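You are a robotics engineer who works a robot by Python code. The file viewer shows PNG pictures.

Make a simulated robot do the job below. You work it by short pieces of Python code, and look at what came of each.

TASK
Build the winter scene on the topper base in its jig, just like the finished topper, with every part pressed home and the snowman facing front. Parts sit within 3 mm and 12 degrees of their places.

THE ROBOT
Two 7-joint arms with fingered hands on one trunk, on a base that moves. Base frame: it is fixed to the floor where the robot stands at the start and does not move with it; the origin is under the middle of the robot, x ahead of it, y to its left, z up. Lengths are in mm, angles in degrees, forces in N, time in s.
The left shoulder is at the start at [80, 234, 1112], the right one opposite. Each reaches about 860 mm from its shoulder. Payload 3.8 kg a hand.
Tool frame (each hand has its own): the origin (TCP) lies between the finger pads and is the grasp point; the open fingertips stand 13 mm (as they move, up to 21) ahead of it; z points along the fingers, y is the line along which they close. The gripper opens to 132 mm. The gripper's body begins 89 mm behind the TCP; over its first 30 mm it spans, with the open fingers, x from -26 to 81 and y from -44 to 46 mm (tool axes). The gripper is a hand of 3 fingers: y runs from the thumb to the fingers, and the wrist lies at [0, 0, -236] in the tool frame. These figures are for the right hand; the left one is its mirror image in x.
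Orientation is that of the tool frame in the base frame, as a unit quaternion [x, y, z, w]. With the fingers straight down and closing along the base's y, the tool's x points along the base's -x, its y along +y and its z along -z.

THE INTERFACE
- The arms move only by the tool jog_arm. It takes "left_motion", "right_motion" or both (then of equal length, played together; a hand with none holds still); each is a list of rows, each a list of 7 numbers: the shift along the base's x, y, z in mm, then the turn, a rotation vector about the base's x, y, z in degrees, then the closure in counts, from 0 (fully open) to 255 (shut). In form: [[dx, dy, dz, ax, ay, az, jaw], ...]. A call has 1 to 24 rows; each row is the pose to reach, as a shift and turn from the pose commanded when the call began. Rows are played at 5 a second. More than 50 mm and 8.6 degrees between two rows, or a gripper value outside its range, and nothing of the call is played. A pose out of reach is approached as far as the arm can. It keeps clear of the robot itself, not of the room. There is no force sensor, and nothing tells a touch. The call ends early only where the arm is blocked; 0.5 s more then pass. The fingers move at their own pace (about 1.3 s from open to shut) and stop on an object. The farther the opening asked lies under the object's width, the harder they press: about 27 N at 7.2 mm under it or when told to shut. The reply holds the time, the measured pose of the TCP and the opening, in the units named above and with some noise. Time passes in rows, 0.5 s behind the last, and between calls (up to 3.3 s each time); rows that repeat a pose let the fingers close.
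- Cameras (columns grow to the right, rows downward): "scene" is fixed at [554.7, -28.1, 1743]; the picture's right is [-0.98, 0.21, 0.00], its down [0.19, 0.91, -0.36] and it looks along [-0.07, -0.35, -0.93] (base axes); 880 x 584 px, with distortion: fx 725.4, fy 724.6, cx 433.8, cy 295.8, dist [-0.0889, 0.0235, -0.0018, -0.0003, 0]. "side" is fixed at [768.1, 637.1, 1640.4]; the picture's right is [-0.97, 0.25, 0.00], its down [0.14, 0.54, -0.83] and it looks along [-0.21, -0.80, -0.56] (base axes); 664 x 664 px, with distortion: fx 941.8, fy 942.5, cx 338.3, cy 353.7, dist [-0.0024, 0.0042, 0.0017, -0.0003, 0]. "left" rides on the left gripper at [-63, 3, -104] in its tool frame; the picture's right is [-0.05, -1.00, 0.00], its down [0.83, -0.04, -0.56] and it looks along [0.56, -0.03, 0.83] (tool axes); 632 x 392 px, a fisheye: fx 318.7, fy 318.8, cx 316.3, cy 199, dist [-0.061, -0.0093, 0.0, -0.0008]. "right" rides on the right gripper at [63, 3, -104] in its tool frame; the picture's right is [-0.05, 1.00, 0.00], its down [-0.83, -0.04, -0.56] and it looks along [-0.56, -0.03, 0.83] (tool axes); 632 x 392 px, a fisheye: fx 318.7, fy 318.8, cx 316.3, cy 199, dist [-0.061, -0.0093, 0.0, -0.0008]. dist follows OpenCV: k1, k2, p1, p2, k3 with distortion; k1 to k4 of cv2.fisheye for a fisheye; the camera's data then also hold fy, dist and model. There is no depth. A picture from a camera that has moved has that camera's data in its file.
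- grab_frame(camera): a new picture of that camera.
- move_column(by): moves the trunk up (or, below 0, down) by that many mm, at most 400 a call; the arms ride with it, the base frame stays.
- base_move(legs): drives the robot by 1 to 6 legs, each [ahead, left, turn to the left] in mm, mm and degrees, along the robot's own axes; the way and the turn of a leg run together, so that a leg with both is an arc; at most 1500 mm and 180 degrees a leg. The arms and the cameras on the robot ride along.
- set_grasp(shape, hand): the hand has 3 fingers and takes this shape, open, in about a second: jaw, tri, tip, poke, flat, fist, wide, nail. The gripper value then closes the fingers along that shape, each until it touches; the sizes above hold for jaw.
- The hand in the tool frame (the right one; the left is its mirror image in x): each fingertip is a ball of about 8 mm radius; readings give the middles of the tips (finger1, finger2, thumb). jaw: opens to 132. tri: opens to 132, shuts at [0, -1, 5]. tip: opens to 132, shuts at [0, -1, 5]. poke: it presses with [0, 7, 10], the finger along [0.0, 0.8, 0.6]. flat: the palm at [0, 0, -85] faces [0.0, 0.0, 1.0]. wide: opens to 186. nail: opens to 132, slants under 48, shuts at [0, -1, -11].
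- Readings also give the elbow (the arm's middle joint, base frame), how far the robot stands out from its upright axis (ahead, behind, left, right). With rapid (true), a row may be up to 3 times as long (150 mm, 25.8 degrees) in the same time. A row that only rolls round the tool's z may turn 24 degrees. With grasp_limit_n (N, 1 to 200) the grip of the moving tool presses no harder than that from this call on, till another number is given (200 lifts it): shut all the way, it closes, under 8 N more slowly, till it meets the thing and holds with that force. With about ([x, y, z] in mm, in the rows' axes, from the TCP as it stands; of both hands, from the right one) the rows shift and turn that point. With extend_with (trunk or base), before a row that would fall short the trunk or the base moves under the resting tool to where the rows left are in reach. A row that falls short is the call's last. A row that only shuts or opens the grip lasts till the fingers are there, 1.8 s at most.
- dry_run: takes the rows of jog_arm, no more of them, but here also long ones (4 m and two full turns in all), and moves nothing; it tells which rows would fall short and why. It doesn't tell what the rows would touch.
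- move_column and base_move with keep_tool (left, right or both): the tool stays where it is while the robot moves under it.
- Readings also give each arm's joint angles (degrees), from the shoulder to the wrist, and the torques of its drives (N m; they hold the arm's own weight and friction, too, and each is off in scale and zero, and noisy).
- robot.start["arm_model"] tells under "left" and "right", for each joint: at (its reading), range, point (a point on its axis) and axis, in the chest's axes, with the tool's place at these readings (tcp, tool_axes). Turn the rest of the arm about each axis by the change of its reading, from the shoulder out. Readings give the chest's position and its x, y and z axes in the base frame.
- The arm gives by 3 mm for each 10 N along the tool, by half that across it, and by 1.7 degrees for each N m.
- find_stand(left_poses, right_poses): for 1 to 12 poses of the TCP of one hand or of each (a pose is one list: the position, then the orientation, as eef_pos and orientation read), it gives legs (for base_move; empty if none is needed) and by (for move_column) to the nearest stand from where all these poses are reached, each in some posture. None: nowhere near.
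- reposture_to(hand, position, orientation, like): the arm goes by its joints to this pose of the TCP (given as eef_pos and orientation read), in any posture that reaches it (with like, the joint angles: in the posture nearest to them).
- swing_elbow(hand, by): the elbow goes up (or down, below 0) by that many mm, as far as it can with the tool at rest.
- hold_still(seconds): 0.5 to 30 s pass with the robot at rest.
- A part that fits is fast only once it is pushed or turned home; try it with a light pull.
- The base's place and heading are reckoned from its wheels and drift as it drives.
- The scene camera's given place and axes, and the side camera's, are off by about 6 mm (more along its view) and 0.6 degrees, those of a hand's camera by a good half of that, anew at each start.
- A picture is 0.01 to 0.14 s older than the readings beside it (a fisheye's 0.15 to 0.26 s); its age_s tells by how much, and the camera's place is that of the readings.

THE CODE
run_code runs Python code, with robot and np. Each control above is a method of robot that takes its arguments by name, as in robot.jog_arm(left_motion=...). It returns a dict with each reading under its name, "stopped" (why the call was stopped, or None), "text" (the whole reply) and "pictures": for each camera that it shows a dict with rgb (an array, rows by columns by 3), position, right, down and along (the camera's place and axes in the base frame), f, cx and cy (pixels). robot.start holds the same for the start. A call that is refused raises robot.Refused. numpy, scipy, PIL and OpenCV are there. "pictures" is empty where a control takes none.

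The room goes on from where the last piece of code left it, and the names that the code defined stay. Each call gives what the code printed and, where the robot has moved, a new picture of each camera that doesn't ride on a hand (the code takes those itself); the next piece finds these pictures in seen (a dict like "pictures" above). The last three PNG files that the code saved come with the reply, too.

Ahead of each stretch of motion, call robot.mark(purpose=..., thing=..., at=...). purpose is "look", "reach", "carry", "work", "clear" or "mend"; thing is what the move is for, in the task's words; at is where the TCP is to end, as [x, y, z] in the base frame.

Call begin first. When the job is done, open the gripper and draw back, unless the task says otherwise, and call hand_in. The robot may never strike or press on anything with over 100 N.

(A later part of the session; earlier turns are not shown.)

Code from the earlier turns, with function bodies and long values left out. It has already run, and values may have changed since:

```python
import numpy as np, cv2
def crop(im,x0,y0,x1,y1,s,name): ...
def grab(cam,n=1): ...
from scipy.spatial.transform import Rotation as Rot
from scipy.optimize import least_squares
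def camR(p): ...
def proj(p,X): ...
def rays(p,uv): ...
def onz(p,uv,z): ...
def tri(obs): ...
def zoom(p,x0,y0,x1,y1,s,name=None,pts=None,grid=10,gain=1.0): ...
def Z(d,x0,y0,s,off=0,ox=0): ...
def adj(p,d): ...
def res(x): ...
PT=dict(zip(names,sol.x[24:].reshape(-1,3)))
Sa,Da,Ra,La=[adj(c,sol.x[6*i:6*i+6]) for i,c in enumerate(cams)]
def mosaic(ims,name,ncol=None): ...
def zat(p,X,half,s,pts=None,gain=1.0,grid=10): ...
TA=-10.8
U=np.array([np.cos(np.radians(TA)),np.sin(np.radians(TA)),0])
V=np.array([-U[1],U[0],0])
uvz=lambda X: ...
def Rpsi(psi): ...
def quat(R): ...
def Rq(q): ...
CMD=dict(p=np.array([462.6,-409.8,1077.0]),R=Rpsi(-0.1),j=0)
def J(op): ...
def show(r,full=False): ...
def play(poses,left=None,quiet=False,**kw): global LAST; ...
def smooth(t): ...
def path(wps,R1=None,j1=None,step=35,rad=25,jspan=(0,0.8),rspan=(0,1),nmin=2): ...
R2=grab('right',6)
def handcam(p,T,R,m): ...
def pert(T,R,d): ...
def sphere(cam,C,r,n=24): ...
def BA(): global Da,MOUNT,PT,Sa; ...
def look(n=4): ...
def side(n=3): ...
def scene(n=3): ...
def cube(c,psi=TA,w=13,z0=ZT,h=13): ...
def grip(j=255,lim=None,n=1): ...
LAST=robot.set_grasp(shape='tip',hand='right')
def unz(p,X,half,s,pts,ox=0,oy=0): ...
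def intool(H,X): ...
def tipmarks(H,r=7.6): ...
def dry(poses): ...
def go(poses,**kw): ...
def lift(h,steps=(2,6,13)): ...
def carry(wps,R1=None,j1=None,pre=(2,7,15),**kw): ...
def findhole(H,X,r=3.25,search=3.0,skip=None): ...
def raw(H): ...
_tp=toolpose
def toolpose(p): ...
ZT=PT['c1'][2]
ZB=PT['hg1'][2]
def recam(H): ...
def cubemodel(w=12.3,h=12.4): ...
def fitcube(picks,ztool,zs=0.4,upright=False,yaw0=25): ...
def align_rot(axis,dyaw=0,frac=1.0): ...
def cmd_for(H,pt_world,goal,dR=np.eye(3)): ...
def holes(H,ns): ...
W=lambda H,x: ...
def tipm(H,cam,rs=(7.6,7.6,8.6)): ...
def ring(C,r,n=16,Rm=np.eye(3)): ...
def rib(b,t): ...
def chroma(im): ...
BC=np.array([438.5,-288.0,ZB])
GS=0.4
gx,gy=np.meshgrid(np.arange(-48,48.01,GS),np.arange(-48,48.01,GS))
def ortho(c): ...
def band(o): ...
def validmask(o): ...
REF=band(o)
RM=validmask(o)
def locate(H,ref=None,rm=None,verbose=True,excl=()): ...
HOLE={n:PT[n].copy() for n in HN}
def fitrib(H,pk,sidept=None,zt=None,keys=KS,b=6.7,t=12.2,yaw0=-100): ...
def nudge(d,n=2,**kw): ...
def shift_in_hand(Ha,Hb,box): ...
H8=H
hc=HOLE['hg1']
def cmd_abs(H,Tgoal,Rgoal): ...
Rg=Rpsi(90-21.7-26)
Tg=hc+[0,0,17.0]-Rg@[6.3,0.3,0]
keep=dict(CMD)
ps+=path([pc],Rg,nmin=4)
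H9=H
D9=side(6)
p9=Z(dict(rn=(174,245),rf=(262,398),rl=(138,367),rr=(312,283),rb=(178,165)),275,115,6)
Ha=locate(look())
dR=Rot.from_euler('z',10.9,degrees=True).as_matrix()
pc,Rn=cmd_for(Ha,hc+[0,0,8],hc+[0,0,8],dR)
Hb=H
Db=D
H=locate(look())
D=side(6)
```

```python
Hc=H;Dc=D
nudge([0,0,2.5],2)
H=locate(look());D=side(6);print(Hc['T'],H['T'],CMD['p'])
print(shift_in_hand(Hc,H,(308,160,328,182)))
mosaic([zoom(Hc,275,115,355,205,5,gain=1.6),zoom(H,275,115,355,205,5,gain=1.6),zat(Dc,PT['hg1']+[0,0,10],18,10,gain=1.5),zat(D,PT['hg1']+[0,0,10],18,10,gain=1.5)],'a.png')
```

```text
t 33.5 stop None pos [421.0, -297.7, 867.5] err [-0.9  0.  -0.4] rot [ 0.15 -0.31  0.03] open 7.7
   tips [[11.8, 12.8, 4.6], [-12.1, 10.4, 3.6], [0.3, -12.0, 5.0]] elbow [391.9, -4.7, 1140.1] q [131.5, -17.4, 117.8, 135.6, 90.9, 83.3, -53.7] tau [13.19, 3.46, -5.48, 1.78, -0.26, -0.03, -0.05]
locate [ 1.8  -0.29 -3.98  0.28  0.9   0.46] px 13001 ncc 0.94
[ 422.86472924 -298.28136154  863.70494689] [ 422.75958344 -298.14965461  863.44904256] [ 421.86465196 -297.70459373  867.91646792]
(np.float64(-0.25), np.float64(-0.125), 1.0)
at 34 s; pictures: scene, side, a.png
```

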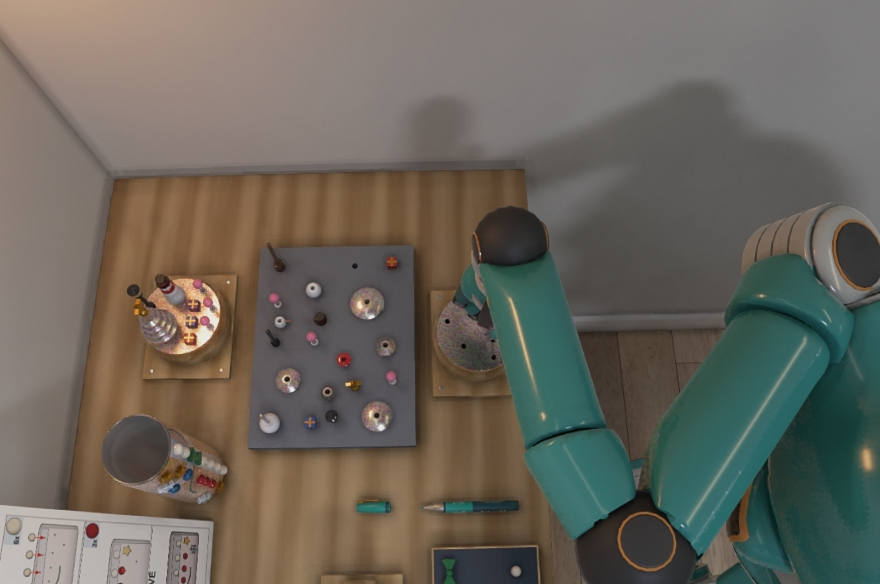

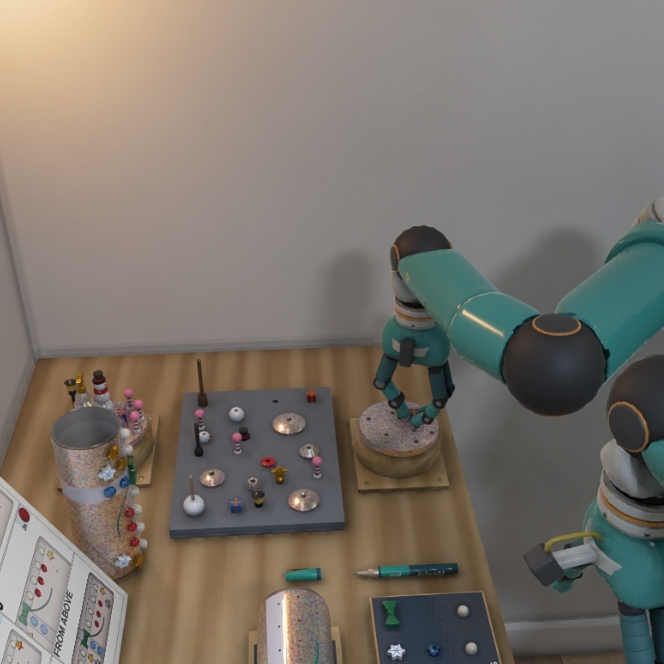

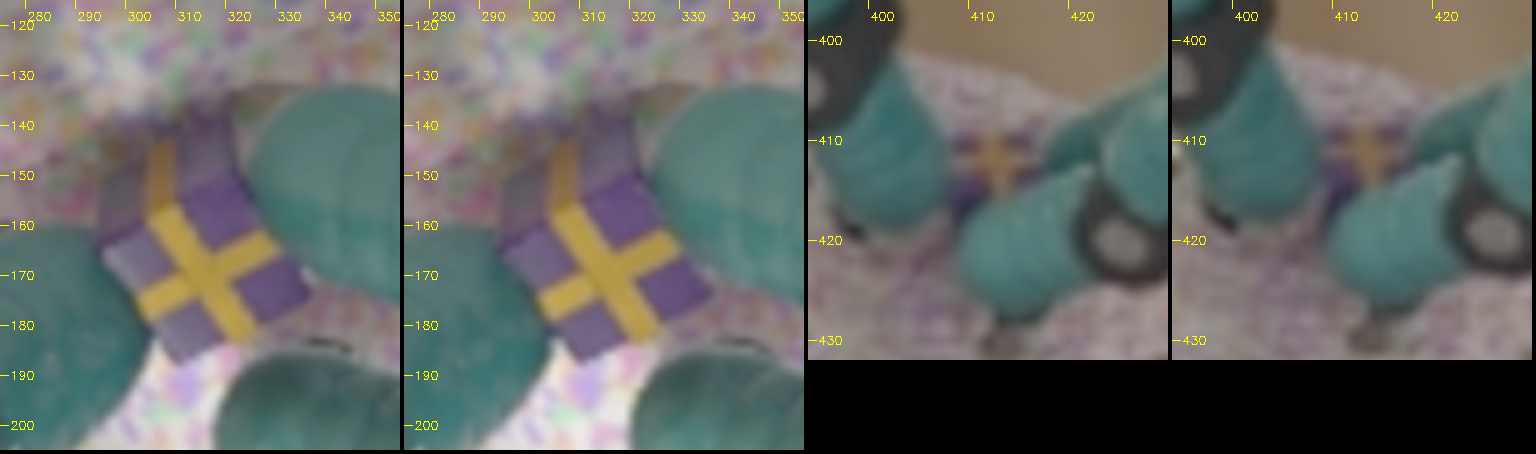

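```python
robot.mark(purpose="clear",thing="purple present",at=(CMD['p']+[0,0,20]).round(1).tolist())
p=CMD['p'].copy();R_=CMD['R']
play([(p-[0,0,2.5],R_,J(7)),(p-[0,0,4.3],R_,J(7)),(p-[0,0,4.3],R_,J(22)),(p-[0,0,3],R_,J(22)),(p+[0,0,6],R_,J(24)),(p+[0,0,18],R_,J(24))])
H=locate(look());D=side(6)
mosaic([zat(H,BC,130,2.6,gain=1.3,grid=20),zat(D,BC,45,7.5,gain=1.3,pts=list(HOLE.values()))],'a.png')
```

```text
t 35.9 stop None pos [421.1, -297.8, 887.9] err [-0.8 -0.1  2. ] rot [ 0.   -0.26 -0.12] open 23.4
   tips [[11.9, 20.2, 4.4], [-12.3, 20.2, 5.5], [-0.1, -20.0, 4.0]] elbow [393.6, -1.7, 1151.6] q [133.3, -16.8, 115.3, 135.7, 87.3, 84.5, -53.6] tau [12.66, 3.82, -4.9, 1.03, -0.03, -0.01, -0.02]
locate [ 1.28 -0.81 -3.19 -0.24  0.25  1.19] px 14368 ncc 0.94
at 36 s; pictures: scene, side, a.png
```

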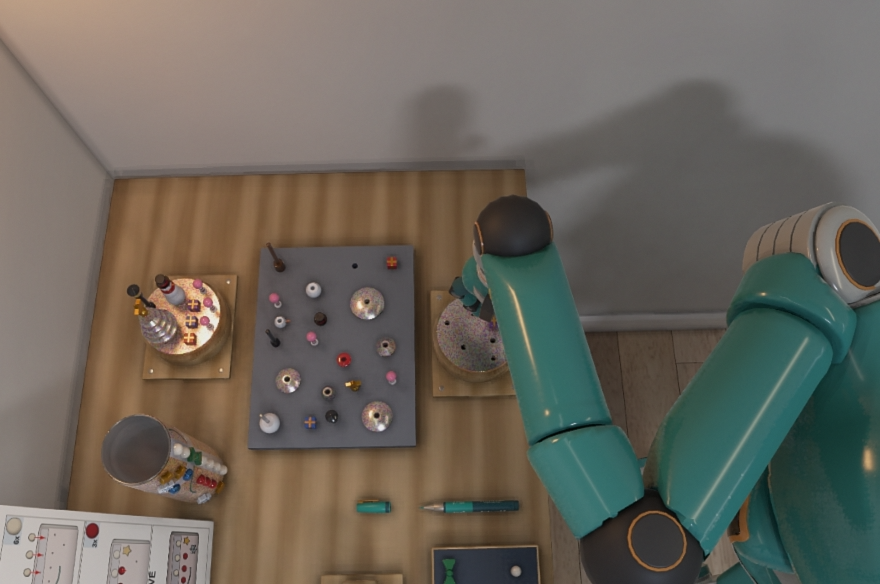

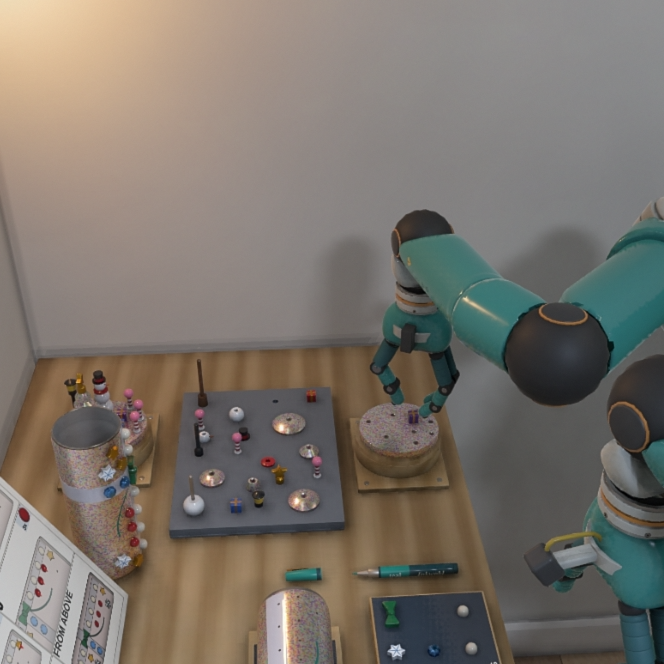

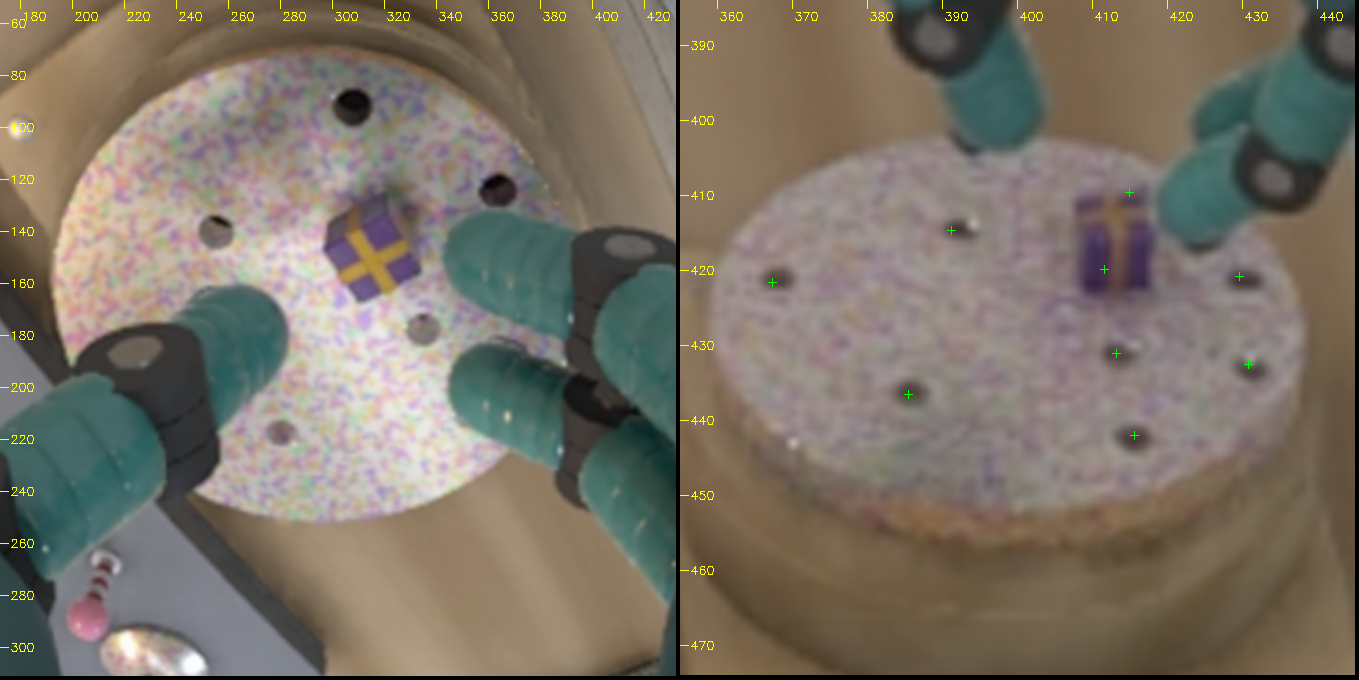

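```python
def look(n=3):
    for i in range(2): robot.grab_frame(camera='right')
    p=grab('right',n);p['st']=LAST;T,R=_tp(p)
    R=Rot.from_matrix([R,CMD['R']]).mean().as_matrix()
    c=handcam(p,T,R,MOUNT);c['T']=T;c['R']=R;c['cmd']=dict(CMD);del c['all'];return c
# extend the texture map
PLACED=[(HOLE['hg1'],10,14)]
def occl(H):
    m=np.zeros(gx.shape,np.uint8)
    for c,r,h in PLACED:
        P=np.vstack([ring(c,r),ring(c+[0,0,h],r)]);d=P-H['position'];P=H['position']+d*((ZB-H['position'][2])/d[:,2])[:,None]
        cv2.fillConvexPoly(m,cv2.convexHull(((P[:,:2]-BC[:2]+48)/GS).astype(np.int32)),1)
    return m>0
def addref(H):
    global REF,RM
    o=ortho(H);m=validmask(o)&~occl(H)&~RM;REF=np.where(m[...,None],band(o),REF);RM=RM|m;print('map',RM.sum())
H10=H;addref(H)
for n in ('hl1','hl2','hsnow','hg2','htree'):
    C,uv,q=findhole(H,PT[n],r=3.1,search=1.5);print(n,(C-PT[n]).round(2),round(q,2));HOLE[n]=C
T2_,R2_=toolpose(R2)
def onx(cam,uv,T,R,x):
    o=(cam['position']-T)@R;d=rays(cam,uv)[0]@R;return o+d*(x-o[0])/d[0]
for nm,uv,x in (('fPIP',(641,443),-22),('fDIP',(592,580),-21),('fMCP',(540,235),-20),('t1',(133,434),-12),('t2',(236,545),-11),('t0',(215,220),-9),('ftip',(516,622),-12),('ttip',(284,592),0)):
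    print(nm,onx(Da,np.array([215+uv[0]/7,290+uv[1]/7]),T2_,R2_,x).round(1))
print(tri([(Sa,np.array([245+478/5.5,235+995/5.5])),(Da,np.array([165+558/6,350+868/6]))]),tri([(Sa,np.array([245+592/5.5,235+815/5.5])),(Da,np.array([165+682/6,350+718/6]))]))
print(onz(Da,[165+560/6,350+925/6],ZT),onz(Da,[165+686/6,350+785/6],ZT))
```

```text
map 25066
hl1 [0.1 0.2 0. ] 0.25
hl2 [ 0.1 -0.3  0. ] 0.25
hsnow [-0.1 -0.6  0. ] 0.19
hg2 [ 0.2 -0.6  0. ] 0.14
htree [ 0. -1.  0.] 0.12
fPIP [-22.   48.9 -43.2]
fDIP [-21.   38.4  -9.9]
fMCP [-20.   30.6 -91.3]
t1 [-12.  -51.1 -43.6]
t2 [-11.  -32.4 -15.2]
t0 [ -9.  -32.2 -90.8]
ftip [-12.   22.9   6. ]
ttip [  0.  -24.    4.7]
(array([ 644.38453218, -226.63849877,  831.85477278]), [array([-0.2, -0. ]), array([0.2, 0. ])]) (array([ 610.80326195, -262.48846961,  835.22163926]), [array([0., 0.]), array([-0., -0.])])
[[ 644.80824397 -227.98280309  814.60379468]] [[ 610.30782392 -263.98124539  814.60379468]]
at 36 s; pictures: none, as the robot has not moved
```

```python
PT['lhead']=np.array([644.5,-227.0,832]);PT['star']=np.array([610.6,-263.0,835])
def ballp(r,hc,n=7,h0=0,h1=1e9): return [(r*np.cos(a),hc+r*np.sin(a)) for a in np.linspace(-1.5,1.5,n) if h0<=hc+r*np.sin(a)<=h1]
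def tier(r): return [(r,0),(r,3.8),((r+4.5)/2,8.5),(4.5,12)]
PROF=dict(purple=[(9,0),(9,12.3),(0,12.3)],lA=[(5,0),(5,1.5),(2.2,2),(2.2,20)]+ballp(6.6,26.6),T1=tier(23.2),T2=tier(19.9),T3=tier(16.6),T4=tier(13.3),T5=[(10,0),(10,4),(6.3,12)],
 scarf=[(9.6,0),(9.6,5.5),(3,5.5)],mid=ballp(10.5,8.5,h0=0,h1=17),head=ballp(8,6.8,h0=0,h1=13.5),hat=[(8.7,0),(8.7,2),(6,2.5),(6,13),(0,13)],
 sball=ballp(13,12.3,h0=0)+[(2,25),(2,59)],trunk=[(6.8,0),(6.5,15),(2.6,15),(2.6,77)],post=[(5.8,0),(5.8,10),(2.7,12),(2.7,52)],lhead=[(5.6,0),(5.6,7),(6.2,15),(8.2,16),(1,20)],star=[(6,0),(6,10),(11,21),(1,28)])
for a,b in(('red','purple'),('blue','purple'),('lB','lA'),('lC','lA')):PROF[a]=PROF[b]
def cloud(name,c):
    pr=np.array(PROF[name],float);out=[]
    for (r0,h0),(r1,h1) in zip(pr[:-1],pr[1:]):
        for f in np.linspace(0,1,max(2,int(np.hypot(r1-r0,h1-h0)/2.5)+1)):
            r=r0+(r1-r0)*f;out.append(ring(np.array(c,float)+[0,0,h0+(h1-h0)*f],r,max(4,int(r*2.5))))
    P=np.vstack(out)
    if name in('purple','red','blue'):
        g=np.linspace(-6.5,6.5,6);P=np.array([np.array(c)+U*a+V*b+[0,0,z] for a in g for b in g for z in(0,6,12.3)])
    return P
WORLD={n:cloud(n,np.r_[PT[n][:2],ZT]) for n in PROF}
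WORLD['purple']=cloud('purple',HOLE['hg1'])
def caps(o,o2=None):
    C=[]
    for x,oo in((12,o),(-12,o if o2 is None else o2)):
        yf=oo/2+7.2;a=np.array([x,yf,5]);b=np.array([x,yf+15.5+max(0,22.9-yf)*0.15,-10]);c=np.array([x,49-(22.9-yf)*0.35,-43]);d=np.array([x,31,-91])
        C+=[(a,b,7.8),(b,b,9.7),(b,c,8.8),(c,c,11.5),(c,d,10.5)]
    yt=-(o/2+8.3);a=np.array([0,yt,4.3]);b=np.array([0,yt-9-max(0,24+yt)*0.3,-15]);c=np.array([0,-51+(24+yt)*0.5,-43]);d=np.array([0,-32,-91])
    C+=[(a,b,8.8),(b,b,11),(b,c,10),(c,c,13),(c,d,12),(np.array([0,-22,-113.]),np.array([0,22,-113.]),28),(np.array([68,3,-112.]),np.array([30,3,-125.]),22)]
    return C
def clearance(T,R,o,o2=None,skip=(),world=None):
    best=(99,None);C=caps(o,o2)
    for n,P in (world or WORLD).items():
        if n in skip or np.hypot(*(P[0,:2]-T[:2]))>130: continue
        Q=(P-T)@R
        for a,b,r in C:
            ab=b-a;t=np.clip((Q-a)@ab/max(ab@ab,1e-9),0,1);d=np.linalg.norm(Q-a-t[:,None]*ab,axis=1).min()-r
            if d<best[0]:best=(round(float(d),1),n)
    return best
def scan(name,c,h,off,o,psis,o2=None,world=None):
    for psi in psis:
        R=Rpsi(psi);T=np.array(c,float)+[0,0,h]-R@np.r_[off,0]
        print('  ',name,round(psi,1),clearance(T,R,o,skip=(name,),world=world),clearance(T,R,o-10,o2,skip=(name,),world=world) if o2 is not None else '')
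for n,hn in(('blue','hg2'),('red','hg3')):
    scan(n,np.r_[PT[n][:2],ZT],15.8,[6.3,.3],22,[53.2+90*k for k in(-2,-1,0,1)],o2=-4)
    scan(n,HOLE[hn],15.8,[6.3,.3],20,[53.2+90*k for k in(-2,-1,0,1)],o2=-4,world={'p':cloud('purple',HOLE['hg1' if n=='blue' else 'hg2'])})
```

```text
blue -126.8 (-5.3, 'lhead') (-4.2, 'lhead')
   blue -36.8 (7.5, 'sball') (8.6, 'sball')
   blue 53.2 (-3.8, 'lhead') (-3.3, 'lhead')
   blue 143.2 (-7.1, 'lhead') (-7.6, 'lhead')
   blue -126.8 (-5.1, 'p') (-7.2, 'p')
   blue -36.8 (-8.4, 'p') (-7.5, 'p')
   blue 53.2 (11.6, 'p') (10.0, 'p')
   blue 143.2 (-7.4, 'p') (-5.9, 'p')
   red -126.8 (31.4, 'T1') (30.5, 'T1')
   red -36.8 (14.7, 'T1') (16.7, 'T1')
   red 53.2 (22.9, 'T1') (18.8, 'T1')
   red 143.2 (16.6, 'T1') (20.5, 'T1')
   red -126.8 (-6.4, 'p') (-7.0, 'p')
   red -36.8 (-8.0, 'p') (-7.4, 'p')
   red 53.2 (10.4, 'p') (9.8, 'p')
   red 143.2 (-7.3, 'p') (-6.1, 'p')
at 36 s; pictures: none, as the robot has not moved
```

```python
def opn(j): return 132*(1-j/255)
def check(poses,skip=()):
    best=(99,None);prev=(CMD['p'],CMD['R'],CMD['j'])
    for p,R,j in poses:
        for f in(0.5,1):
            c=clearance(prev[0]+(p-prev[0])*f,R,max(opn(j),8),skip=skip)
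            if c[0]<best[0]:best=c
        prev=(p,R,j)
    return best
def approach(name,label,c,psi,off,hover,o,zc=None,pre=(),rad=35,**kw):
    R=Rpsi(psi) if np.isscalar(psi) else psi;T=np.r_[c[:2],ZT+hover]-R@np.r_[off,0]
    zc=max(zc or 0,T[2]+15,CMD['p'][2])
    wps=([np.r_[CMD['p'][:2],zc]] if zc>CMD['p'][2]+3 else [])+[np.r_[T[:2],zc],T]
    ps=carry(wps,R,J(o),pre=pre,rad=rad,**kw);cl=check(ps,(name,));print('clear',cl,len(ps))
    if cl[0]<2: raise RuntimeError('close')
    robot.mark(purpose="reach",thing=label,at=T.round(1).tolist())
    go(ps);return look()
H=approach('blue','blue present',PT['blue'],-36.8,[6.3,.3],28,23,zc=892,rspan=(0,0.9))
Cb=np.r_[PT['blue'][:2],ZT]
def ribw(c,psi): return rib(6.7,12.2)@Rot.from_euler('z',psi,degrees=True).as_matrix().T+c
print(proj(H,Cb+[0,0,12]))
zoom(H,270,105,360,195,7,'a.png',gain=1.4,pts=proj(H,ribw(Cb,TA+180)))
```

```text
clear (10.0, 'sball') 15
t 39.3 stop None pos [679.3, -231.1, 843.1] err [ 0.9 -0.7  0.5] rot [-0.07  0.14  0.18] open 23.4
   tips [[11.9, 20.2, 4.4], [-12.3, 20.2, 5.5], [-0.1, -20.0, 4.0]] elbow [432.3, -63.6, 1107.9] q [120.9, -7.2, 112.4, 72.4, 88.9, 84.6, 86.5] tau [18.43, 3.55, -6.04, 1.42, 0.04, -0.04, -0.08]
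[[312.94774747 150.13143   ]]
at 39 s; pictures: scene, side, a.png
```

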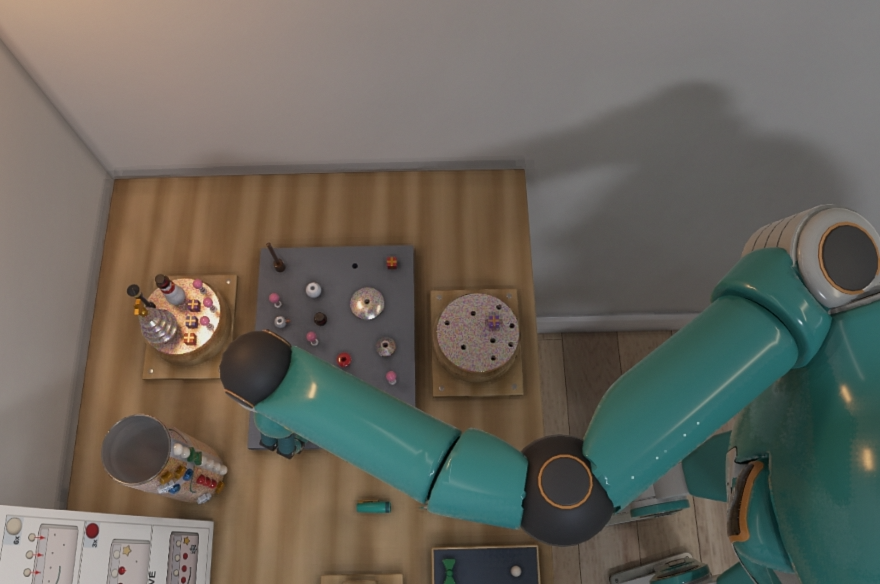

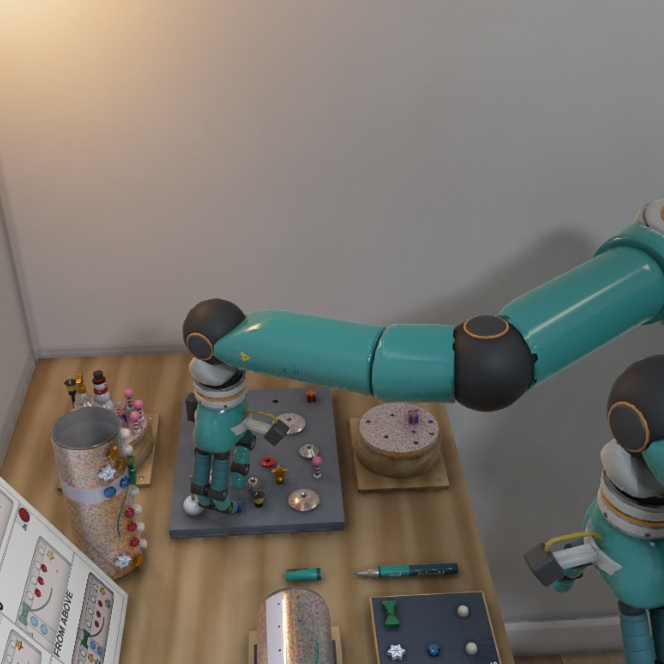

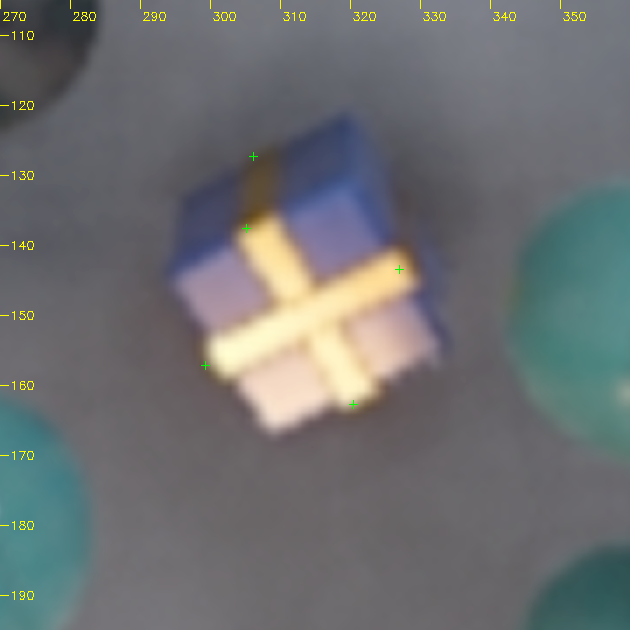

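```python
def pick(H,c,h,off,o=None,lim=6,j=255,R=None,n=3):
    """c: part centre as seen in H (xy); go down so that it is at off in the tool, TCP h over the tray; close"""
    R=CMD['R'] if R is None else R
    Tg=np.r_[c[:2],0]-R@np.r_[off,0];pc=H['cmd']['p']+(Tg-H['T']);pc[2]=ZT+h
    ps=path([pc+[0,0,min(5,(CMD['p'][2]-pc[2])/2)],pc],R,None if o is None else J(o),step=7,rad=4,nmin=n)
    play(ps,quiet=True)
    Hg=look();grip(j,lim);return Hg
cb=onz(H,[270+311/7,105+313/7],ZT+12.2)[0];print(cb,PT['blue'])
Hg=pick(H,cb,15.6,[6.5,0.8]);Hh=look()
WORLD.pop('blue')
Rp=Rpsi(90+TA-28.5);tgt=HOLE['hg2']+[0,0,15.6+20]-Rp@[6.5,0.8,0]
robot.mark(purpose="carry",thing="blue present",at=(tgt-[0,0,20]).round(1).tolist())
ps=carry([np.r_[CMD['p'][:2],895],np.r_[tgt[:2],895],tgt],Rp,pre=(2,7),rad=35,rspan=(0.15,0.95));print(check(ps))
go(ps)
H=locate(look())
mosaic([zoom(Hg,280,120,350,200,6,gain=1.4),zoom(Hh,280,120,350,200,6,gain=1.4),zoom(H,280,120,350,200,6,gain=1.6,pts=proj(H,HOLE['hg2'])),zat(side(),HOLE['hg2']+[0,0,25],15,10,gain=1.5)],'a.png')
```

```text
[ 673.70696752 -225.70143977  826.80379468] [ 673.52886579 -226.36969008  827.04080051]
t 41.3 stop None pos [676.8, -229.6, 830.5] err [-0.9  0.2  0.3] rot [-0.25  0.33  0.33] open 3.6
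   tips [[11.8, 12.9, 5.9], [-12.2, 9.2, 4.6], [-0.4, -11.7, 5.1]] elbow [431.7, -61.5, 1099.5] q [119.9, -7.7, 112.7, 72.5, 89.6, 83.6, 86.4] tau [17.96, 4.7, -5.59, 1.01, 0.02, 0.05, 0.08]
(9.6, 'sball')
t 45.5 stop None pos [427.6, -273.9, 885.5] err [-1.2  1.   1.8] rot [ 0.05 -0.1   0.23] open 2.9
   tips [[11.8, 12.9, 5.9], [-11.9, 4.6, 3.2], [-0.6, -10.0, 4.2]] elbow [375.9, 16.2, 1160.5] q [137.4, -20.1, 120.3, 135.1, 87.3, 82.1, -46.2] tau [12.7, 3.24, -5.46, 1.2, 0.07, -0.13, -0.05]
locate [ 0.03 -1.   -0.35 -0.09  0.24  0.99] px 11012 ncc 0.91
at 46 s; pictures: scene, side, a.png
```

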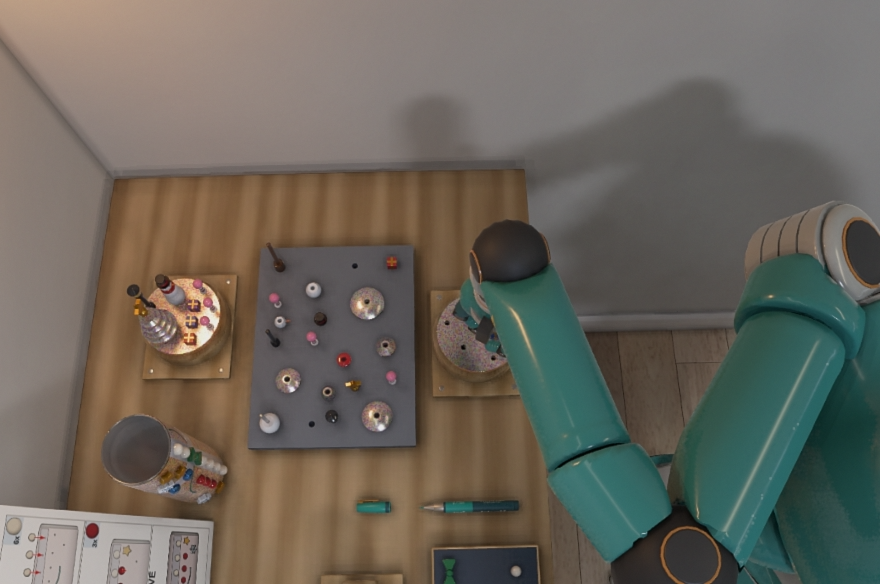

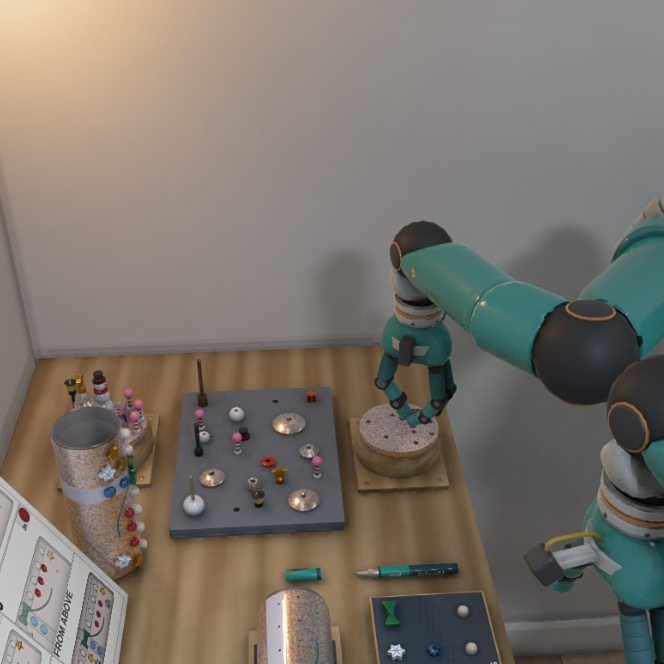

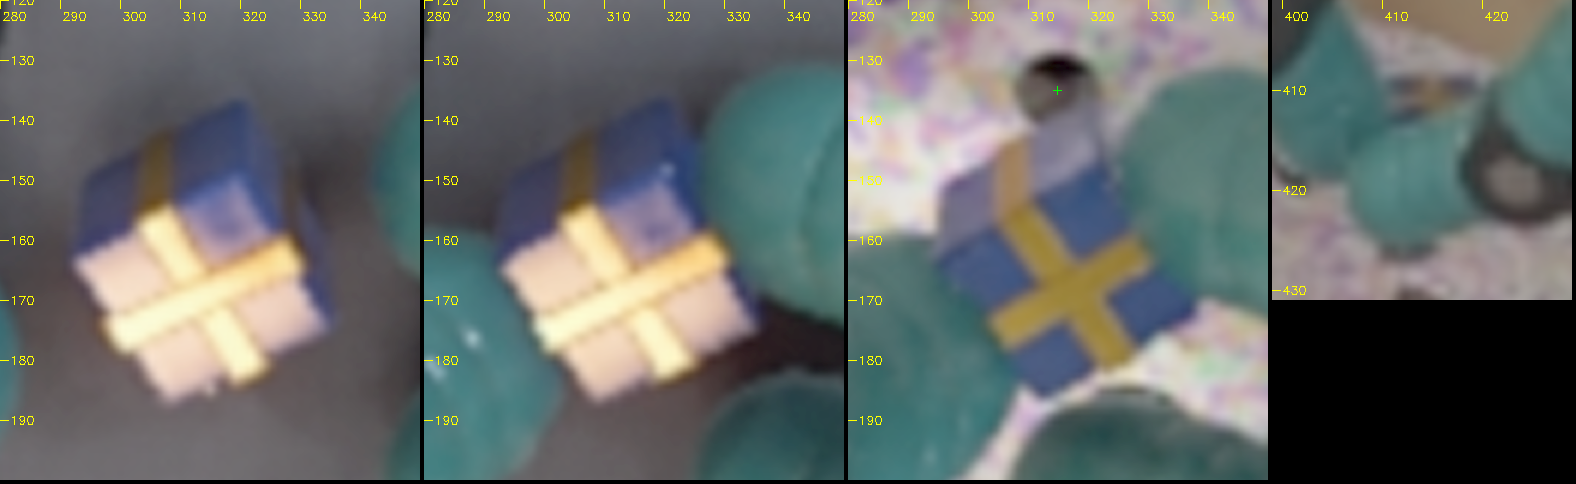

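```python
pg=Z(dict(rn=(153,210),rf=(251,376),rl=(112,335),rr=(294,255),rb=(157,131)),280,120,6)
ph=Z(dict(rn=(166,212),rf=(269,366),rl=(149,330),rr=(298,249),rb=(168,141)),280,120,6)
pb0,Rb0=fitrib(Hg,pg,zt=ZT,yaw0=170);dz=Hg['T'][2]-ZT;print(dz)
pb,Rb=fitrib(H,ph,zt=H['T'][2]-15.6,keys=('rn','rf','rl','rb'))
fitrib(H,ph,np.array([398+(1432-1272)/10+1,401+92/10]),keys=('rn','rf','rl','rb'))
C,uv,q=findhole(H,HOLE['hg2'],r=3.1,search=1.5);print(C-HOLE['hg2'],q)
zoom(H,290,125,345,192,12,'a.png',gain=1.5,pts=proj(H,np.vstack([rib(6.7,12.2)@Rb.T+pb,ring(C,3.1,8)])))
```

```text
bottom [ 672.9  -225.85  815.04] yaw 257.6 axis [ 0.024 -0.007  1.   ] peg8 [ 672.71 -225.79  807.05] res 2.1
15.735337512213505
bottom [ 424.3  -277.69  868.05] yaw -9.4 axis [-0.037 -0.006  0.999] peg8 [ 424.6  -277.65  860.06] res 7.6
bottom [ 424.03 -277.98  868.9 ] yaw -9.4 axis [-0.041 -0.01   0.999] peg8 [ 424.36 -277.9   860.9 ] res 7.8
[-0.2 -0.5  0. ] 0.19556808
at 46 s; pictures: a.png
```

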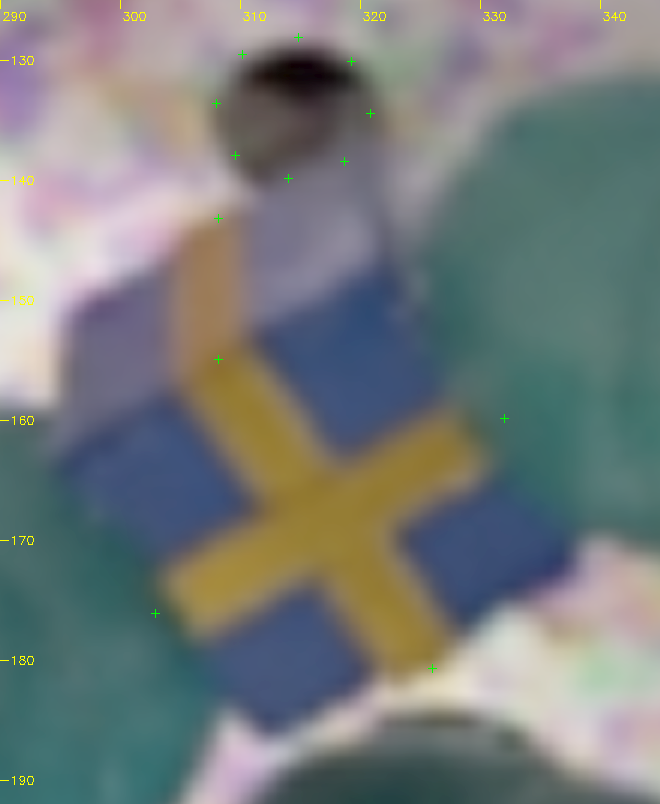

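```python
def fitrib2(H,pk,zt,yaw0=-100,b=6.7,t=12.2):
    P=rib(b,t);l0,l1=pk['rl'],pk['rr'];nl=np.array([l1[1]-l0[1],l0[0]-l1[0]]);nl/=np.linalg.norm(nl)
    def pose(x): return x[:3],Rot.from_euler('zxy',x[3:],degrees=True).as_matrix()
    def f(x):
        p,R=pose(x);q=proj(H,P@R.T+p)
        return np.r_[((q[[0,1,4]]-[pk['rn'],pk['rf'],pk['rb']])/0.25).ravel(),(q[[2,3]]-l0)@nl/0.25,x[4:]/6,(x[2]-zt)/0.4]
    s=least_squares(f,np.r_[H['T']-[0,0,12],yaw0,0,0]);p,R=pose(s.x)
    print('bottom',p.round(2),'yaw',round(s.x[3]+90,1),'axis',R[:,2].round(3),'peg8',(p-8*R[:,2]).round(2),'res',np.abs(s.fun).max().round(1));return p,R
ph=Z(dict(rn=(212,365),rf=(425,662),rb=(207,220),rl=(178,605),rr=(470,440)),290,125,12)
pb,Rb=fitrib2(H,ph,H['T'][2]-15.7)
peg=pb-8*Rb[:,2];pegT=intool(H,peg)[0];botT=intool(H,pb)[0]
dR=align_rot(Rb[:,2],TA-(np.degrees(np.arctan2(Rb[1,0],Rb[0,0]))+90),0.9)
pc,Rn=cmd_for(H,peg,HOLE['hg2']+[0,0,1.5],dR);Hhov=H
go(path([pc],Rn,step=5,nmin=4))
H=locate(look());print('peg-hole',(W(H,pegT)-HOLE['hg2']).round(2),shift_in_hand(Hhov,H,(308,160,328,180)))
```

```text
bottom [ 424.33 -278.27  868.65] yaw -9.2 axis [-0.04   0.022  0.999] peg8 [ 424.65 -278.45  860.66] res 2.6
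t 46.6 stop None pos [427.4, -277.1, 872.7] err [-1.7 -0.7  0.2] rot [-0.1  -0.    0.31] open 2.9
   tips [[11.8, 12.9, 5.9], [-11.9, 4.6, 3.2], [-0.6, -10.0, 4.2]] elbow [382.3, 10.6, 1157.9] q [135.4, -18.9, 121.0, 133.0, 87.1, 82.3, -44.1] tau [13.05, 3.72, -5.49, 0.86, -0.06, 0.08, -0.02]
locate [-0.01  0.28  0.14 -0.23  0.    1.68] px 10386 ncc 0.92
peg-hole [ 0.54 -0.56  1.07] (np.float64(0.0), np.float64(0.0), 1.0)
at 47 s; pictures: scene, side
```

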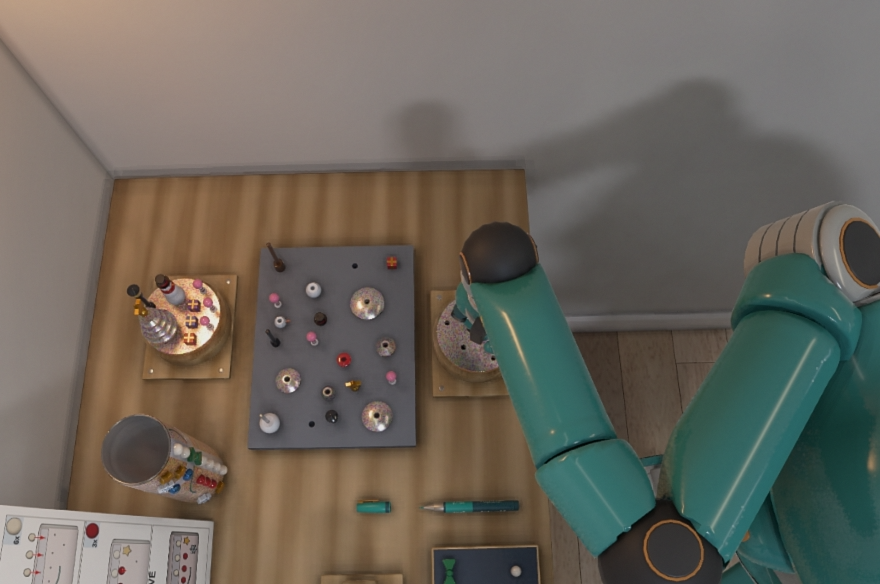

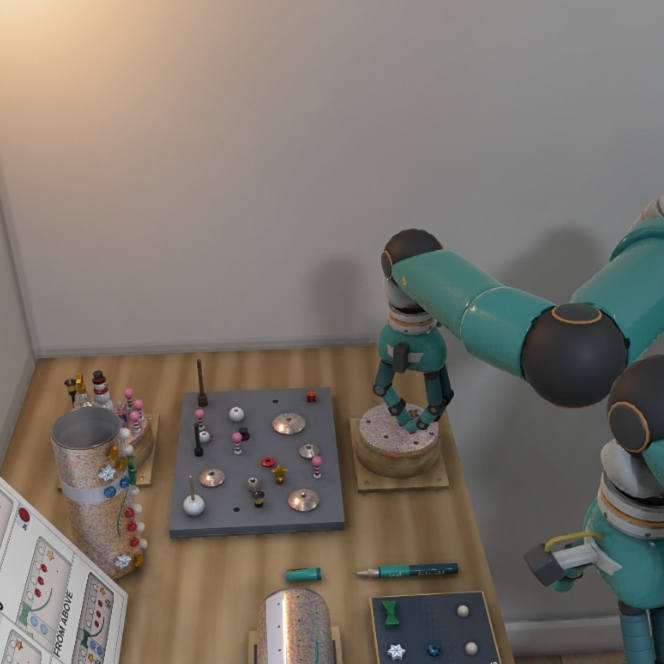

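```python
def feed(H,tipT,goal,depths):
    d=goal-W(H,tipT);p=CMD['p']+[d[0],d[1],0]
    return play([(p-[0,0,s],CMD['R'],CMD['j']) for s in depths],quiet=False)
feed(H,pegT,HOLE['hg2'],(0,1,2.5,4))
H=locate(look());print('peg-hole',(W(H,pegT)-HOLE['hg2']).round(2),shift_in_hand(Hhov,H,(308,160,328,180)),shift_in_hand(Hhov,H,(300,143,312,158)))
```

```text
t 47.7 stop None pos [427.6, -276.9, 868.8] err [-0.9 -1.1  0.3] rot [-0.1  -0.    0.31] open 2.8
   tips [[11.8, 12.9, 5.9], [-11.9, 4.6, 3.2], [-0.6, -10.0, 4.2]] elbow [381.0, 6.5, 1154.3] q [135.0, -19.0, 121.4, 133.2, 87.7, 82.2, -44.2] tau [12.45, 3.03, -5.48, 1.14, -0.05, -0.1, -0.07]
locate [ 0.32  0.07 -0.27 -0.34  0.12  1.27] px 10964 ncc 0.92
peg-hole [-0.34 -0.56 -2.96] (np.float64(0.0), np.float64(0.0), 1.0) (np.float64(0.25), np.float64(0.375), 0.98)
at 48 s; pictures: scene, side
```

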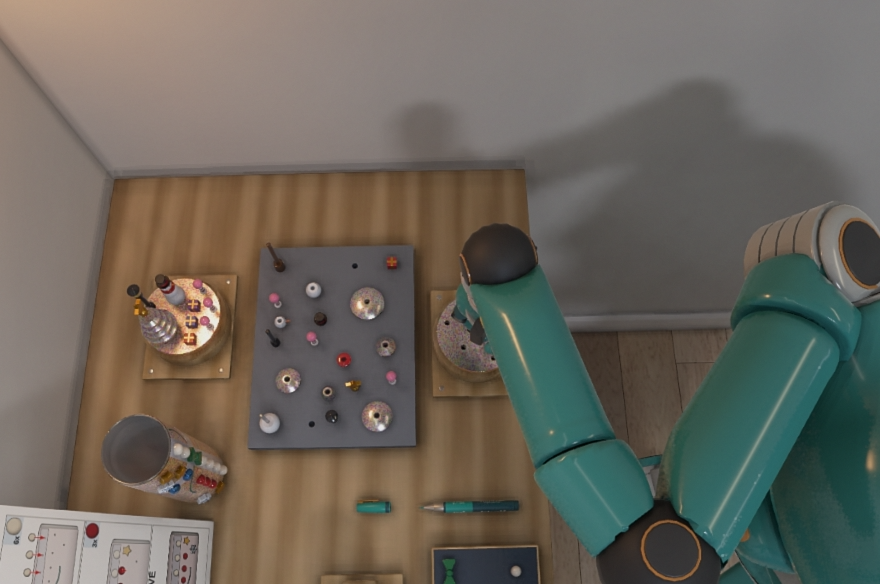

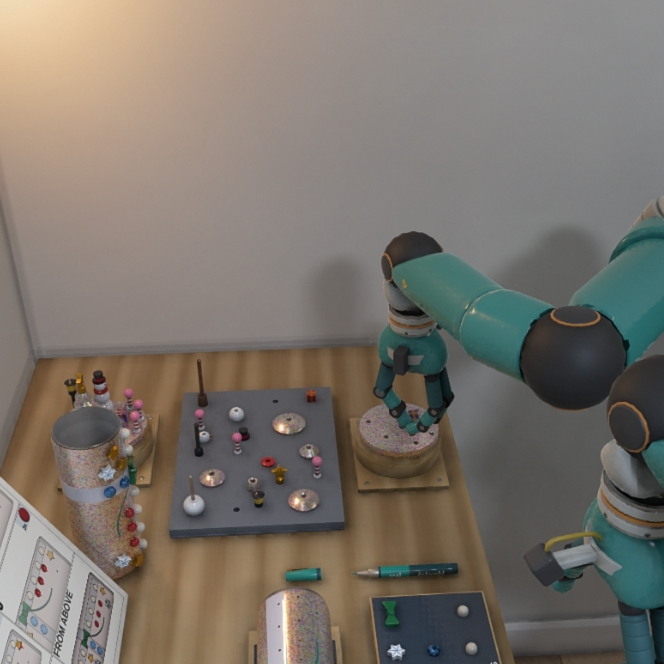

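```python
robot.mark(purpose="work",thing="blue present",at=(CMD['p']-[0,0,5]).round(1).tolist())
feed(H,pegT,HOLE['hg2'],(2,4,6,7.5,8.5))
Hp=locate(look());print('bot-hole',(W(Hp,botT)-HOLE['hg2']).round(2),shift_in_hand(Hhov,Hp,(308,160,328,180)),shift_in_hand(Hhov,Hp,(300,143,312,158)))
nudge([0,0,6.5],3)
H=locate(look());print('bot-hole',(W(H,botT)-HOLE['hg2']).round(2),shift_in_hand(Hhov,H,(308,160,328,180)),shift_in_hand(Hhov,H,(300,143,312,158)))
mosaic([zoom(c,280,100,350,200,5,gain=1.6,pts=proj(c,ribw(HOLE['hg2'],TA-90))) for c in (Hp,H)],'a.png')
```

```text
t 48.9 stop None pos [429.1, -274.1, 863.8] err [0.2 1.2 3.8] rot [-0.26 -0.2   0.31] open 2.9
   tips [[11.8, 12.9, 5.9], [-11.9, 4.6, 3.2], [-0.6, -10.0, 4.2]] elbow [380.8, 9.5, 1147.5] q [134.4, -19.5, 121.9, 133.2, 89.1, 81.8, -44.2] tau [9.82, 2.48, -3.01, 1.4, -0.21, 0.15, -0.07]
locate [ 0.37 -1.48 -0.65 -0.24  0.11  1.18] px 11308 ncc 0.92
bot-hole [ 0.42  0.37 -1.04] (np.float64(0.375), np.float64(1.0), 0.99) (np.float64(0.375), np.float64(0.875), 0.99)
t 49.8 stop None pos [429.6, -275.8, 865.0] err [ 0.7 -0.5 -1.5] rot [-0.1  -0.    0.31] open 2.7
   tips [[12.0, 12.1, 5.6], [-11.9, 4.6, 3.2], [0.0, -10.4, 4.1]] elbow [382.6, 8.6, 1145.4] q [134.6, -19.4, 121.6, 133.1, 88.4, 82.1, -44.0] tau [14.08, 4.04, -5.9, 1.58, -0.34, 0.14, -0.14]
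locate [-0.14 -0.28 -1.53 -0.56  0.25  1.06] px 11241 ncc 0.92
bot-hole [ 0.4   0.81 -0.57] (np.float64(-0.75), np.float64(-0.125), 0.99) (np.float64(-0.625), np.float64(0.0), 0.99)
at 50 s; pictures: scene, side, a.png
```

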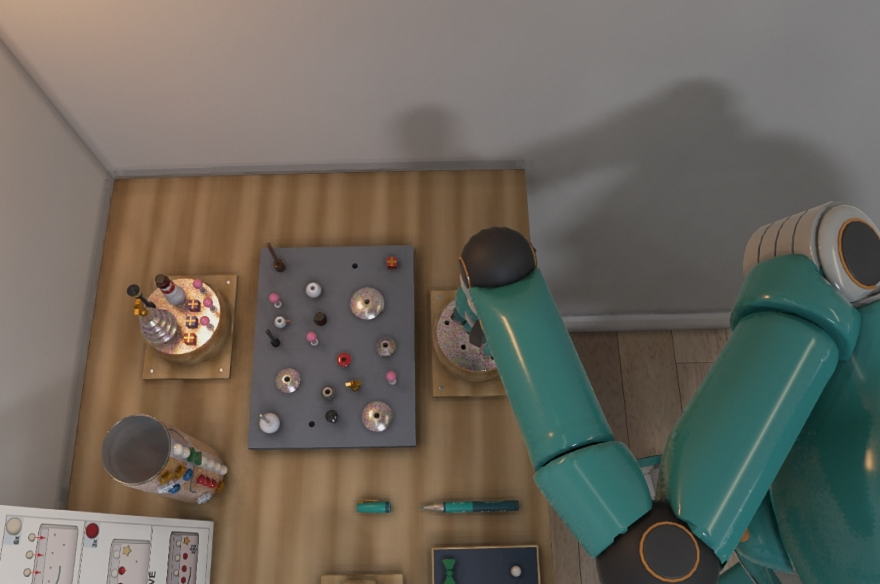

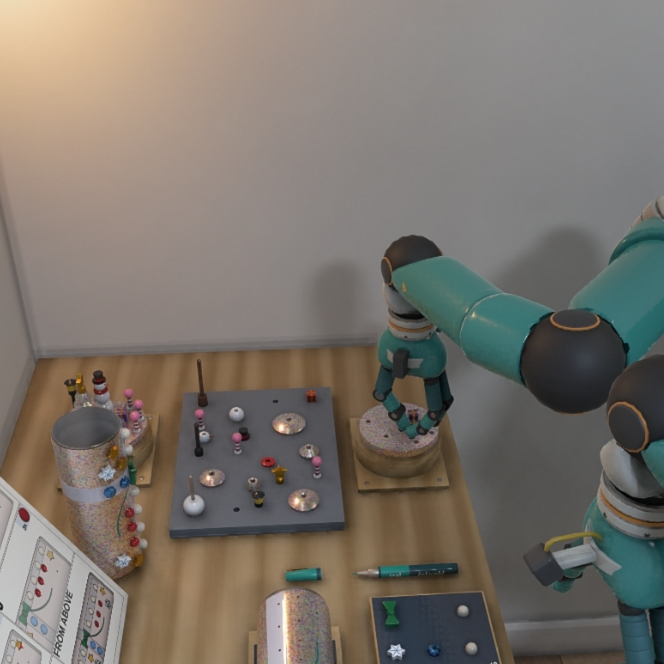

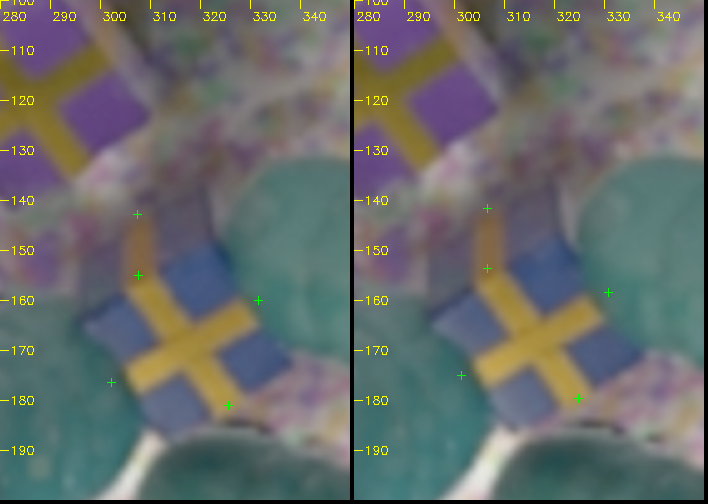

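```python
def release(label,down,o,up=(3,10),n=2):
    p=CMD['p']-[0,0,down];R=CMD['R']
    robot.mark(purpose="clear",thing=label,at=(p+[0,0,up[-1]]).round(1).tolist())
    return play(([(p,R,CMD['j'])] if down else [])+[(p,R,J(o))]+[(p+[0,0,u],R,J(o)) for u in up],quiet=True)
release('blue present',2.5,21,up=(4,14))
WORLD['blue']=cloud('blue',HOLE['hg2']);PLACED.append((HOLE['hg2'],10,14))
Hr=locate(look());addref(Hr)
for n in ('hg3','hl3','htree'):
    C,uv,q=findhole(Hr,HOLE[n],r=3.1,search=1.5);print(n,(C-PT[n]).round(2),round(q,2))
H=approach('red','red present',PT['red'],52.2,[6.5,.8],28,23,zc=890)
Cr=np.r_[PT['red'][:2],ZT]
mosaic([zoom(H,270,105,360,195,6,gain=1.4,pts=proj(H,ribw(Cr,TA-90))),cv2.resize(ortho(Hr),None,fx=2,fy=2)],'a.png')
```

```text
locate [ 0.72  0.16 -1.37 -0.25  0.18  0.79] px 14966 ncc 0.92
map 32600
hg3 [ 0.4 -0.7  0. ] 0.15
hl3 [-0.2 -0.8  0. ] 0.19
htree [-0.3  0.   0. ] 0.02
clear (12.1, 'blue') 10
t 54.1 stop None pos [534.8, -418.8, 841.5] err [-0.4 -0.  -1.1] rot [ 0.26  0.25 -0.1 ] open 22.9
   tips [[12.2, 20.3, 5.8], [-11.9, 19.6, 5.1], [0.1, -19.8, 4.6]] elbow [460.8, -134.8, 1138.2] q [123.1, 8.4, 118.1, 99.7, 86.2, 78.3, -43.0] tau [16.74, 2.2, -6.23, 0.89, -0.01, -0.12, -0.06]
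at 54 s; pictures: scene, side, a.png
```

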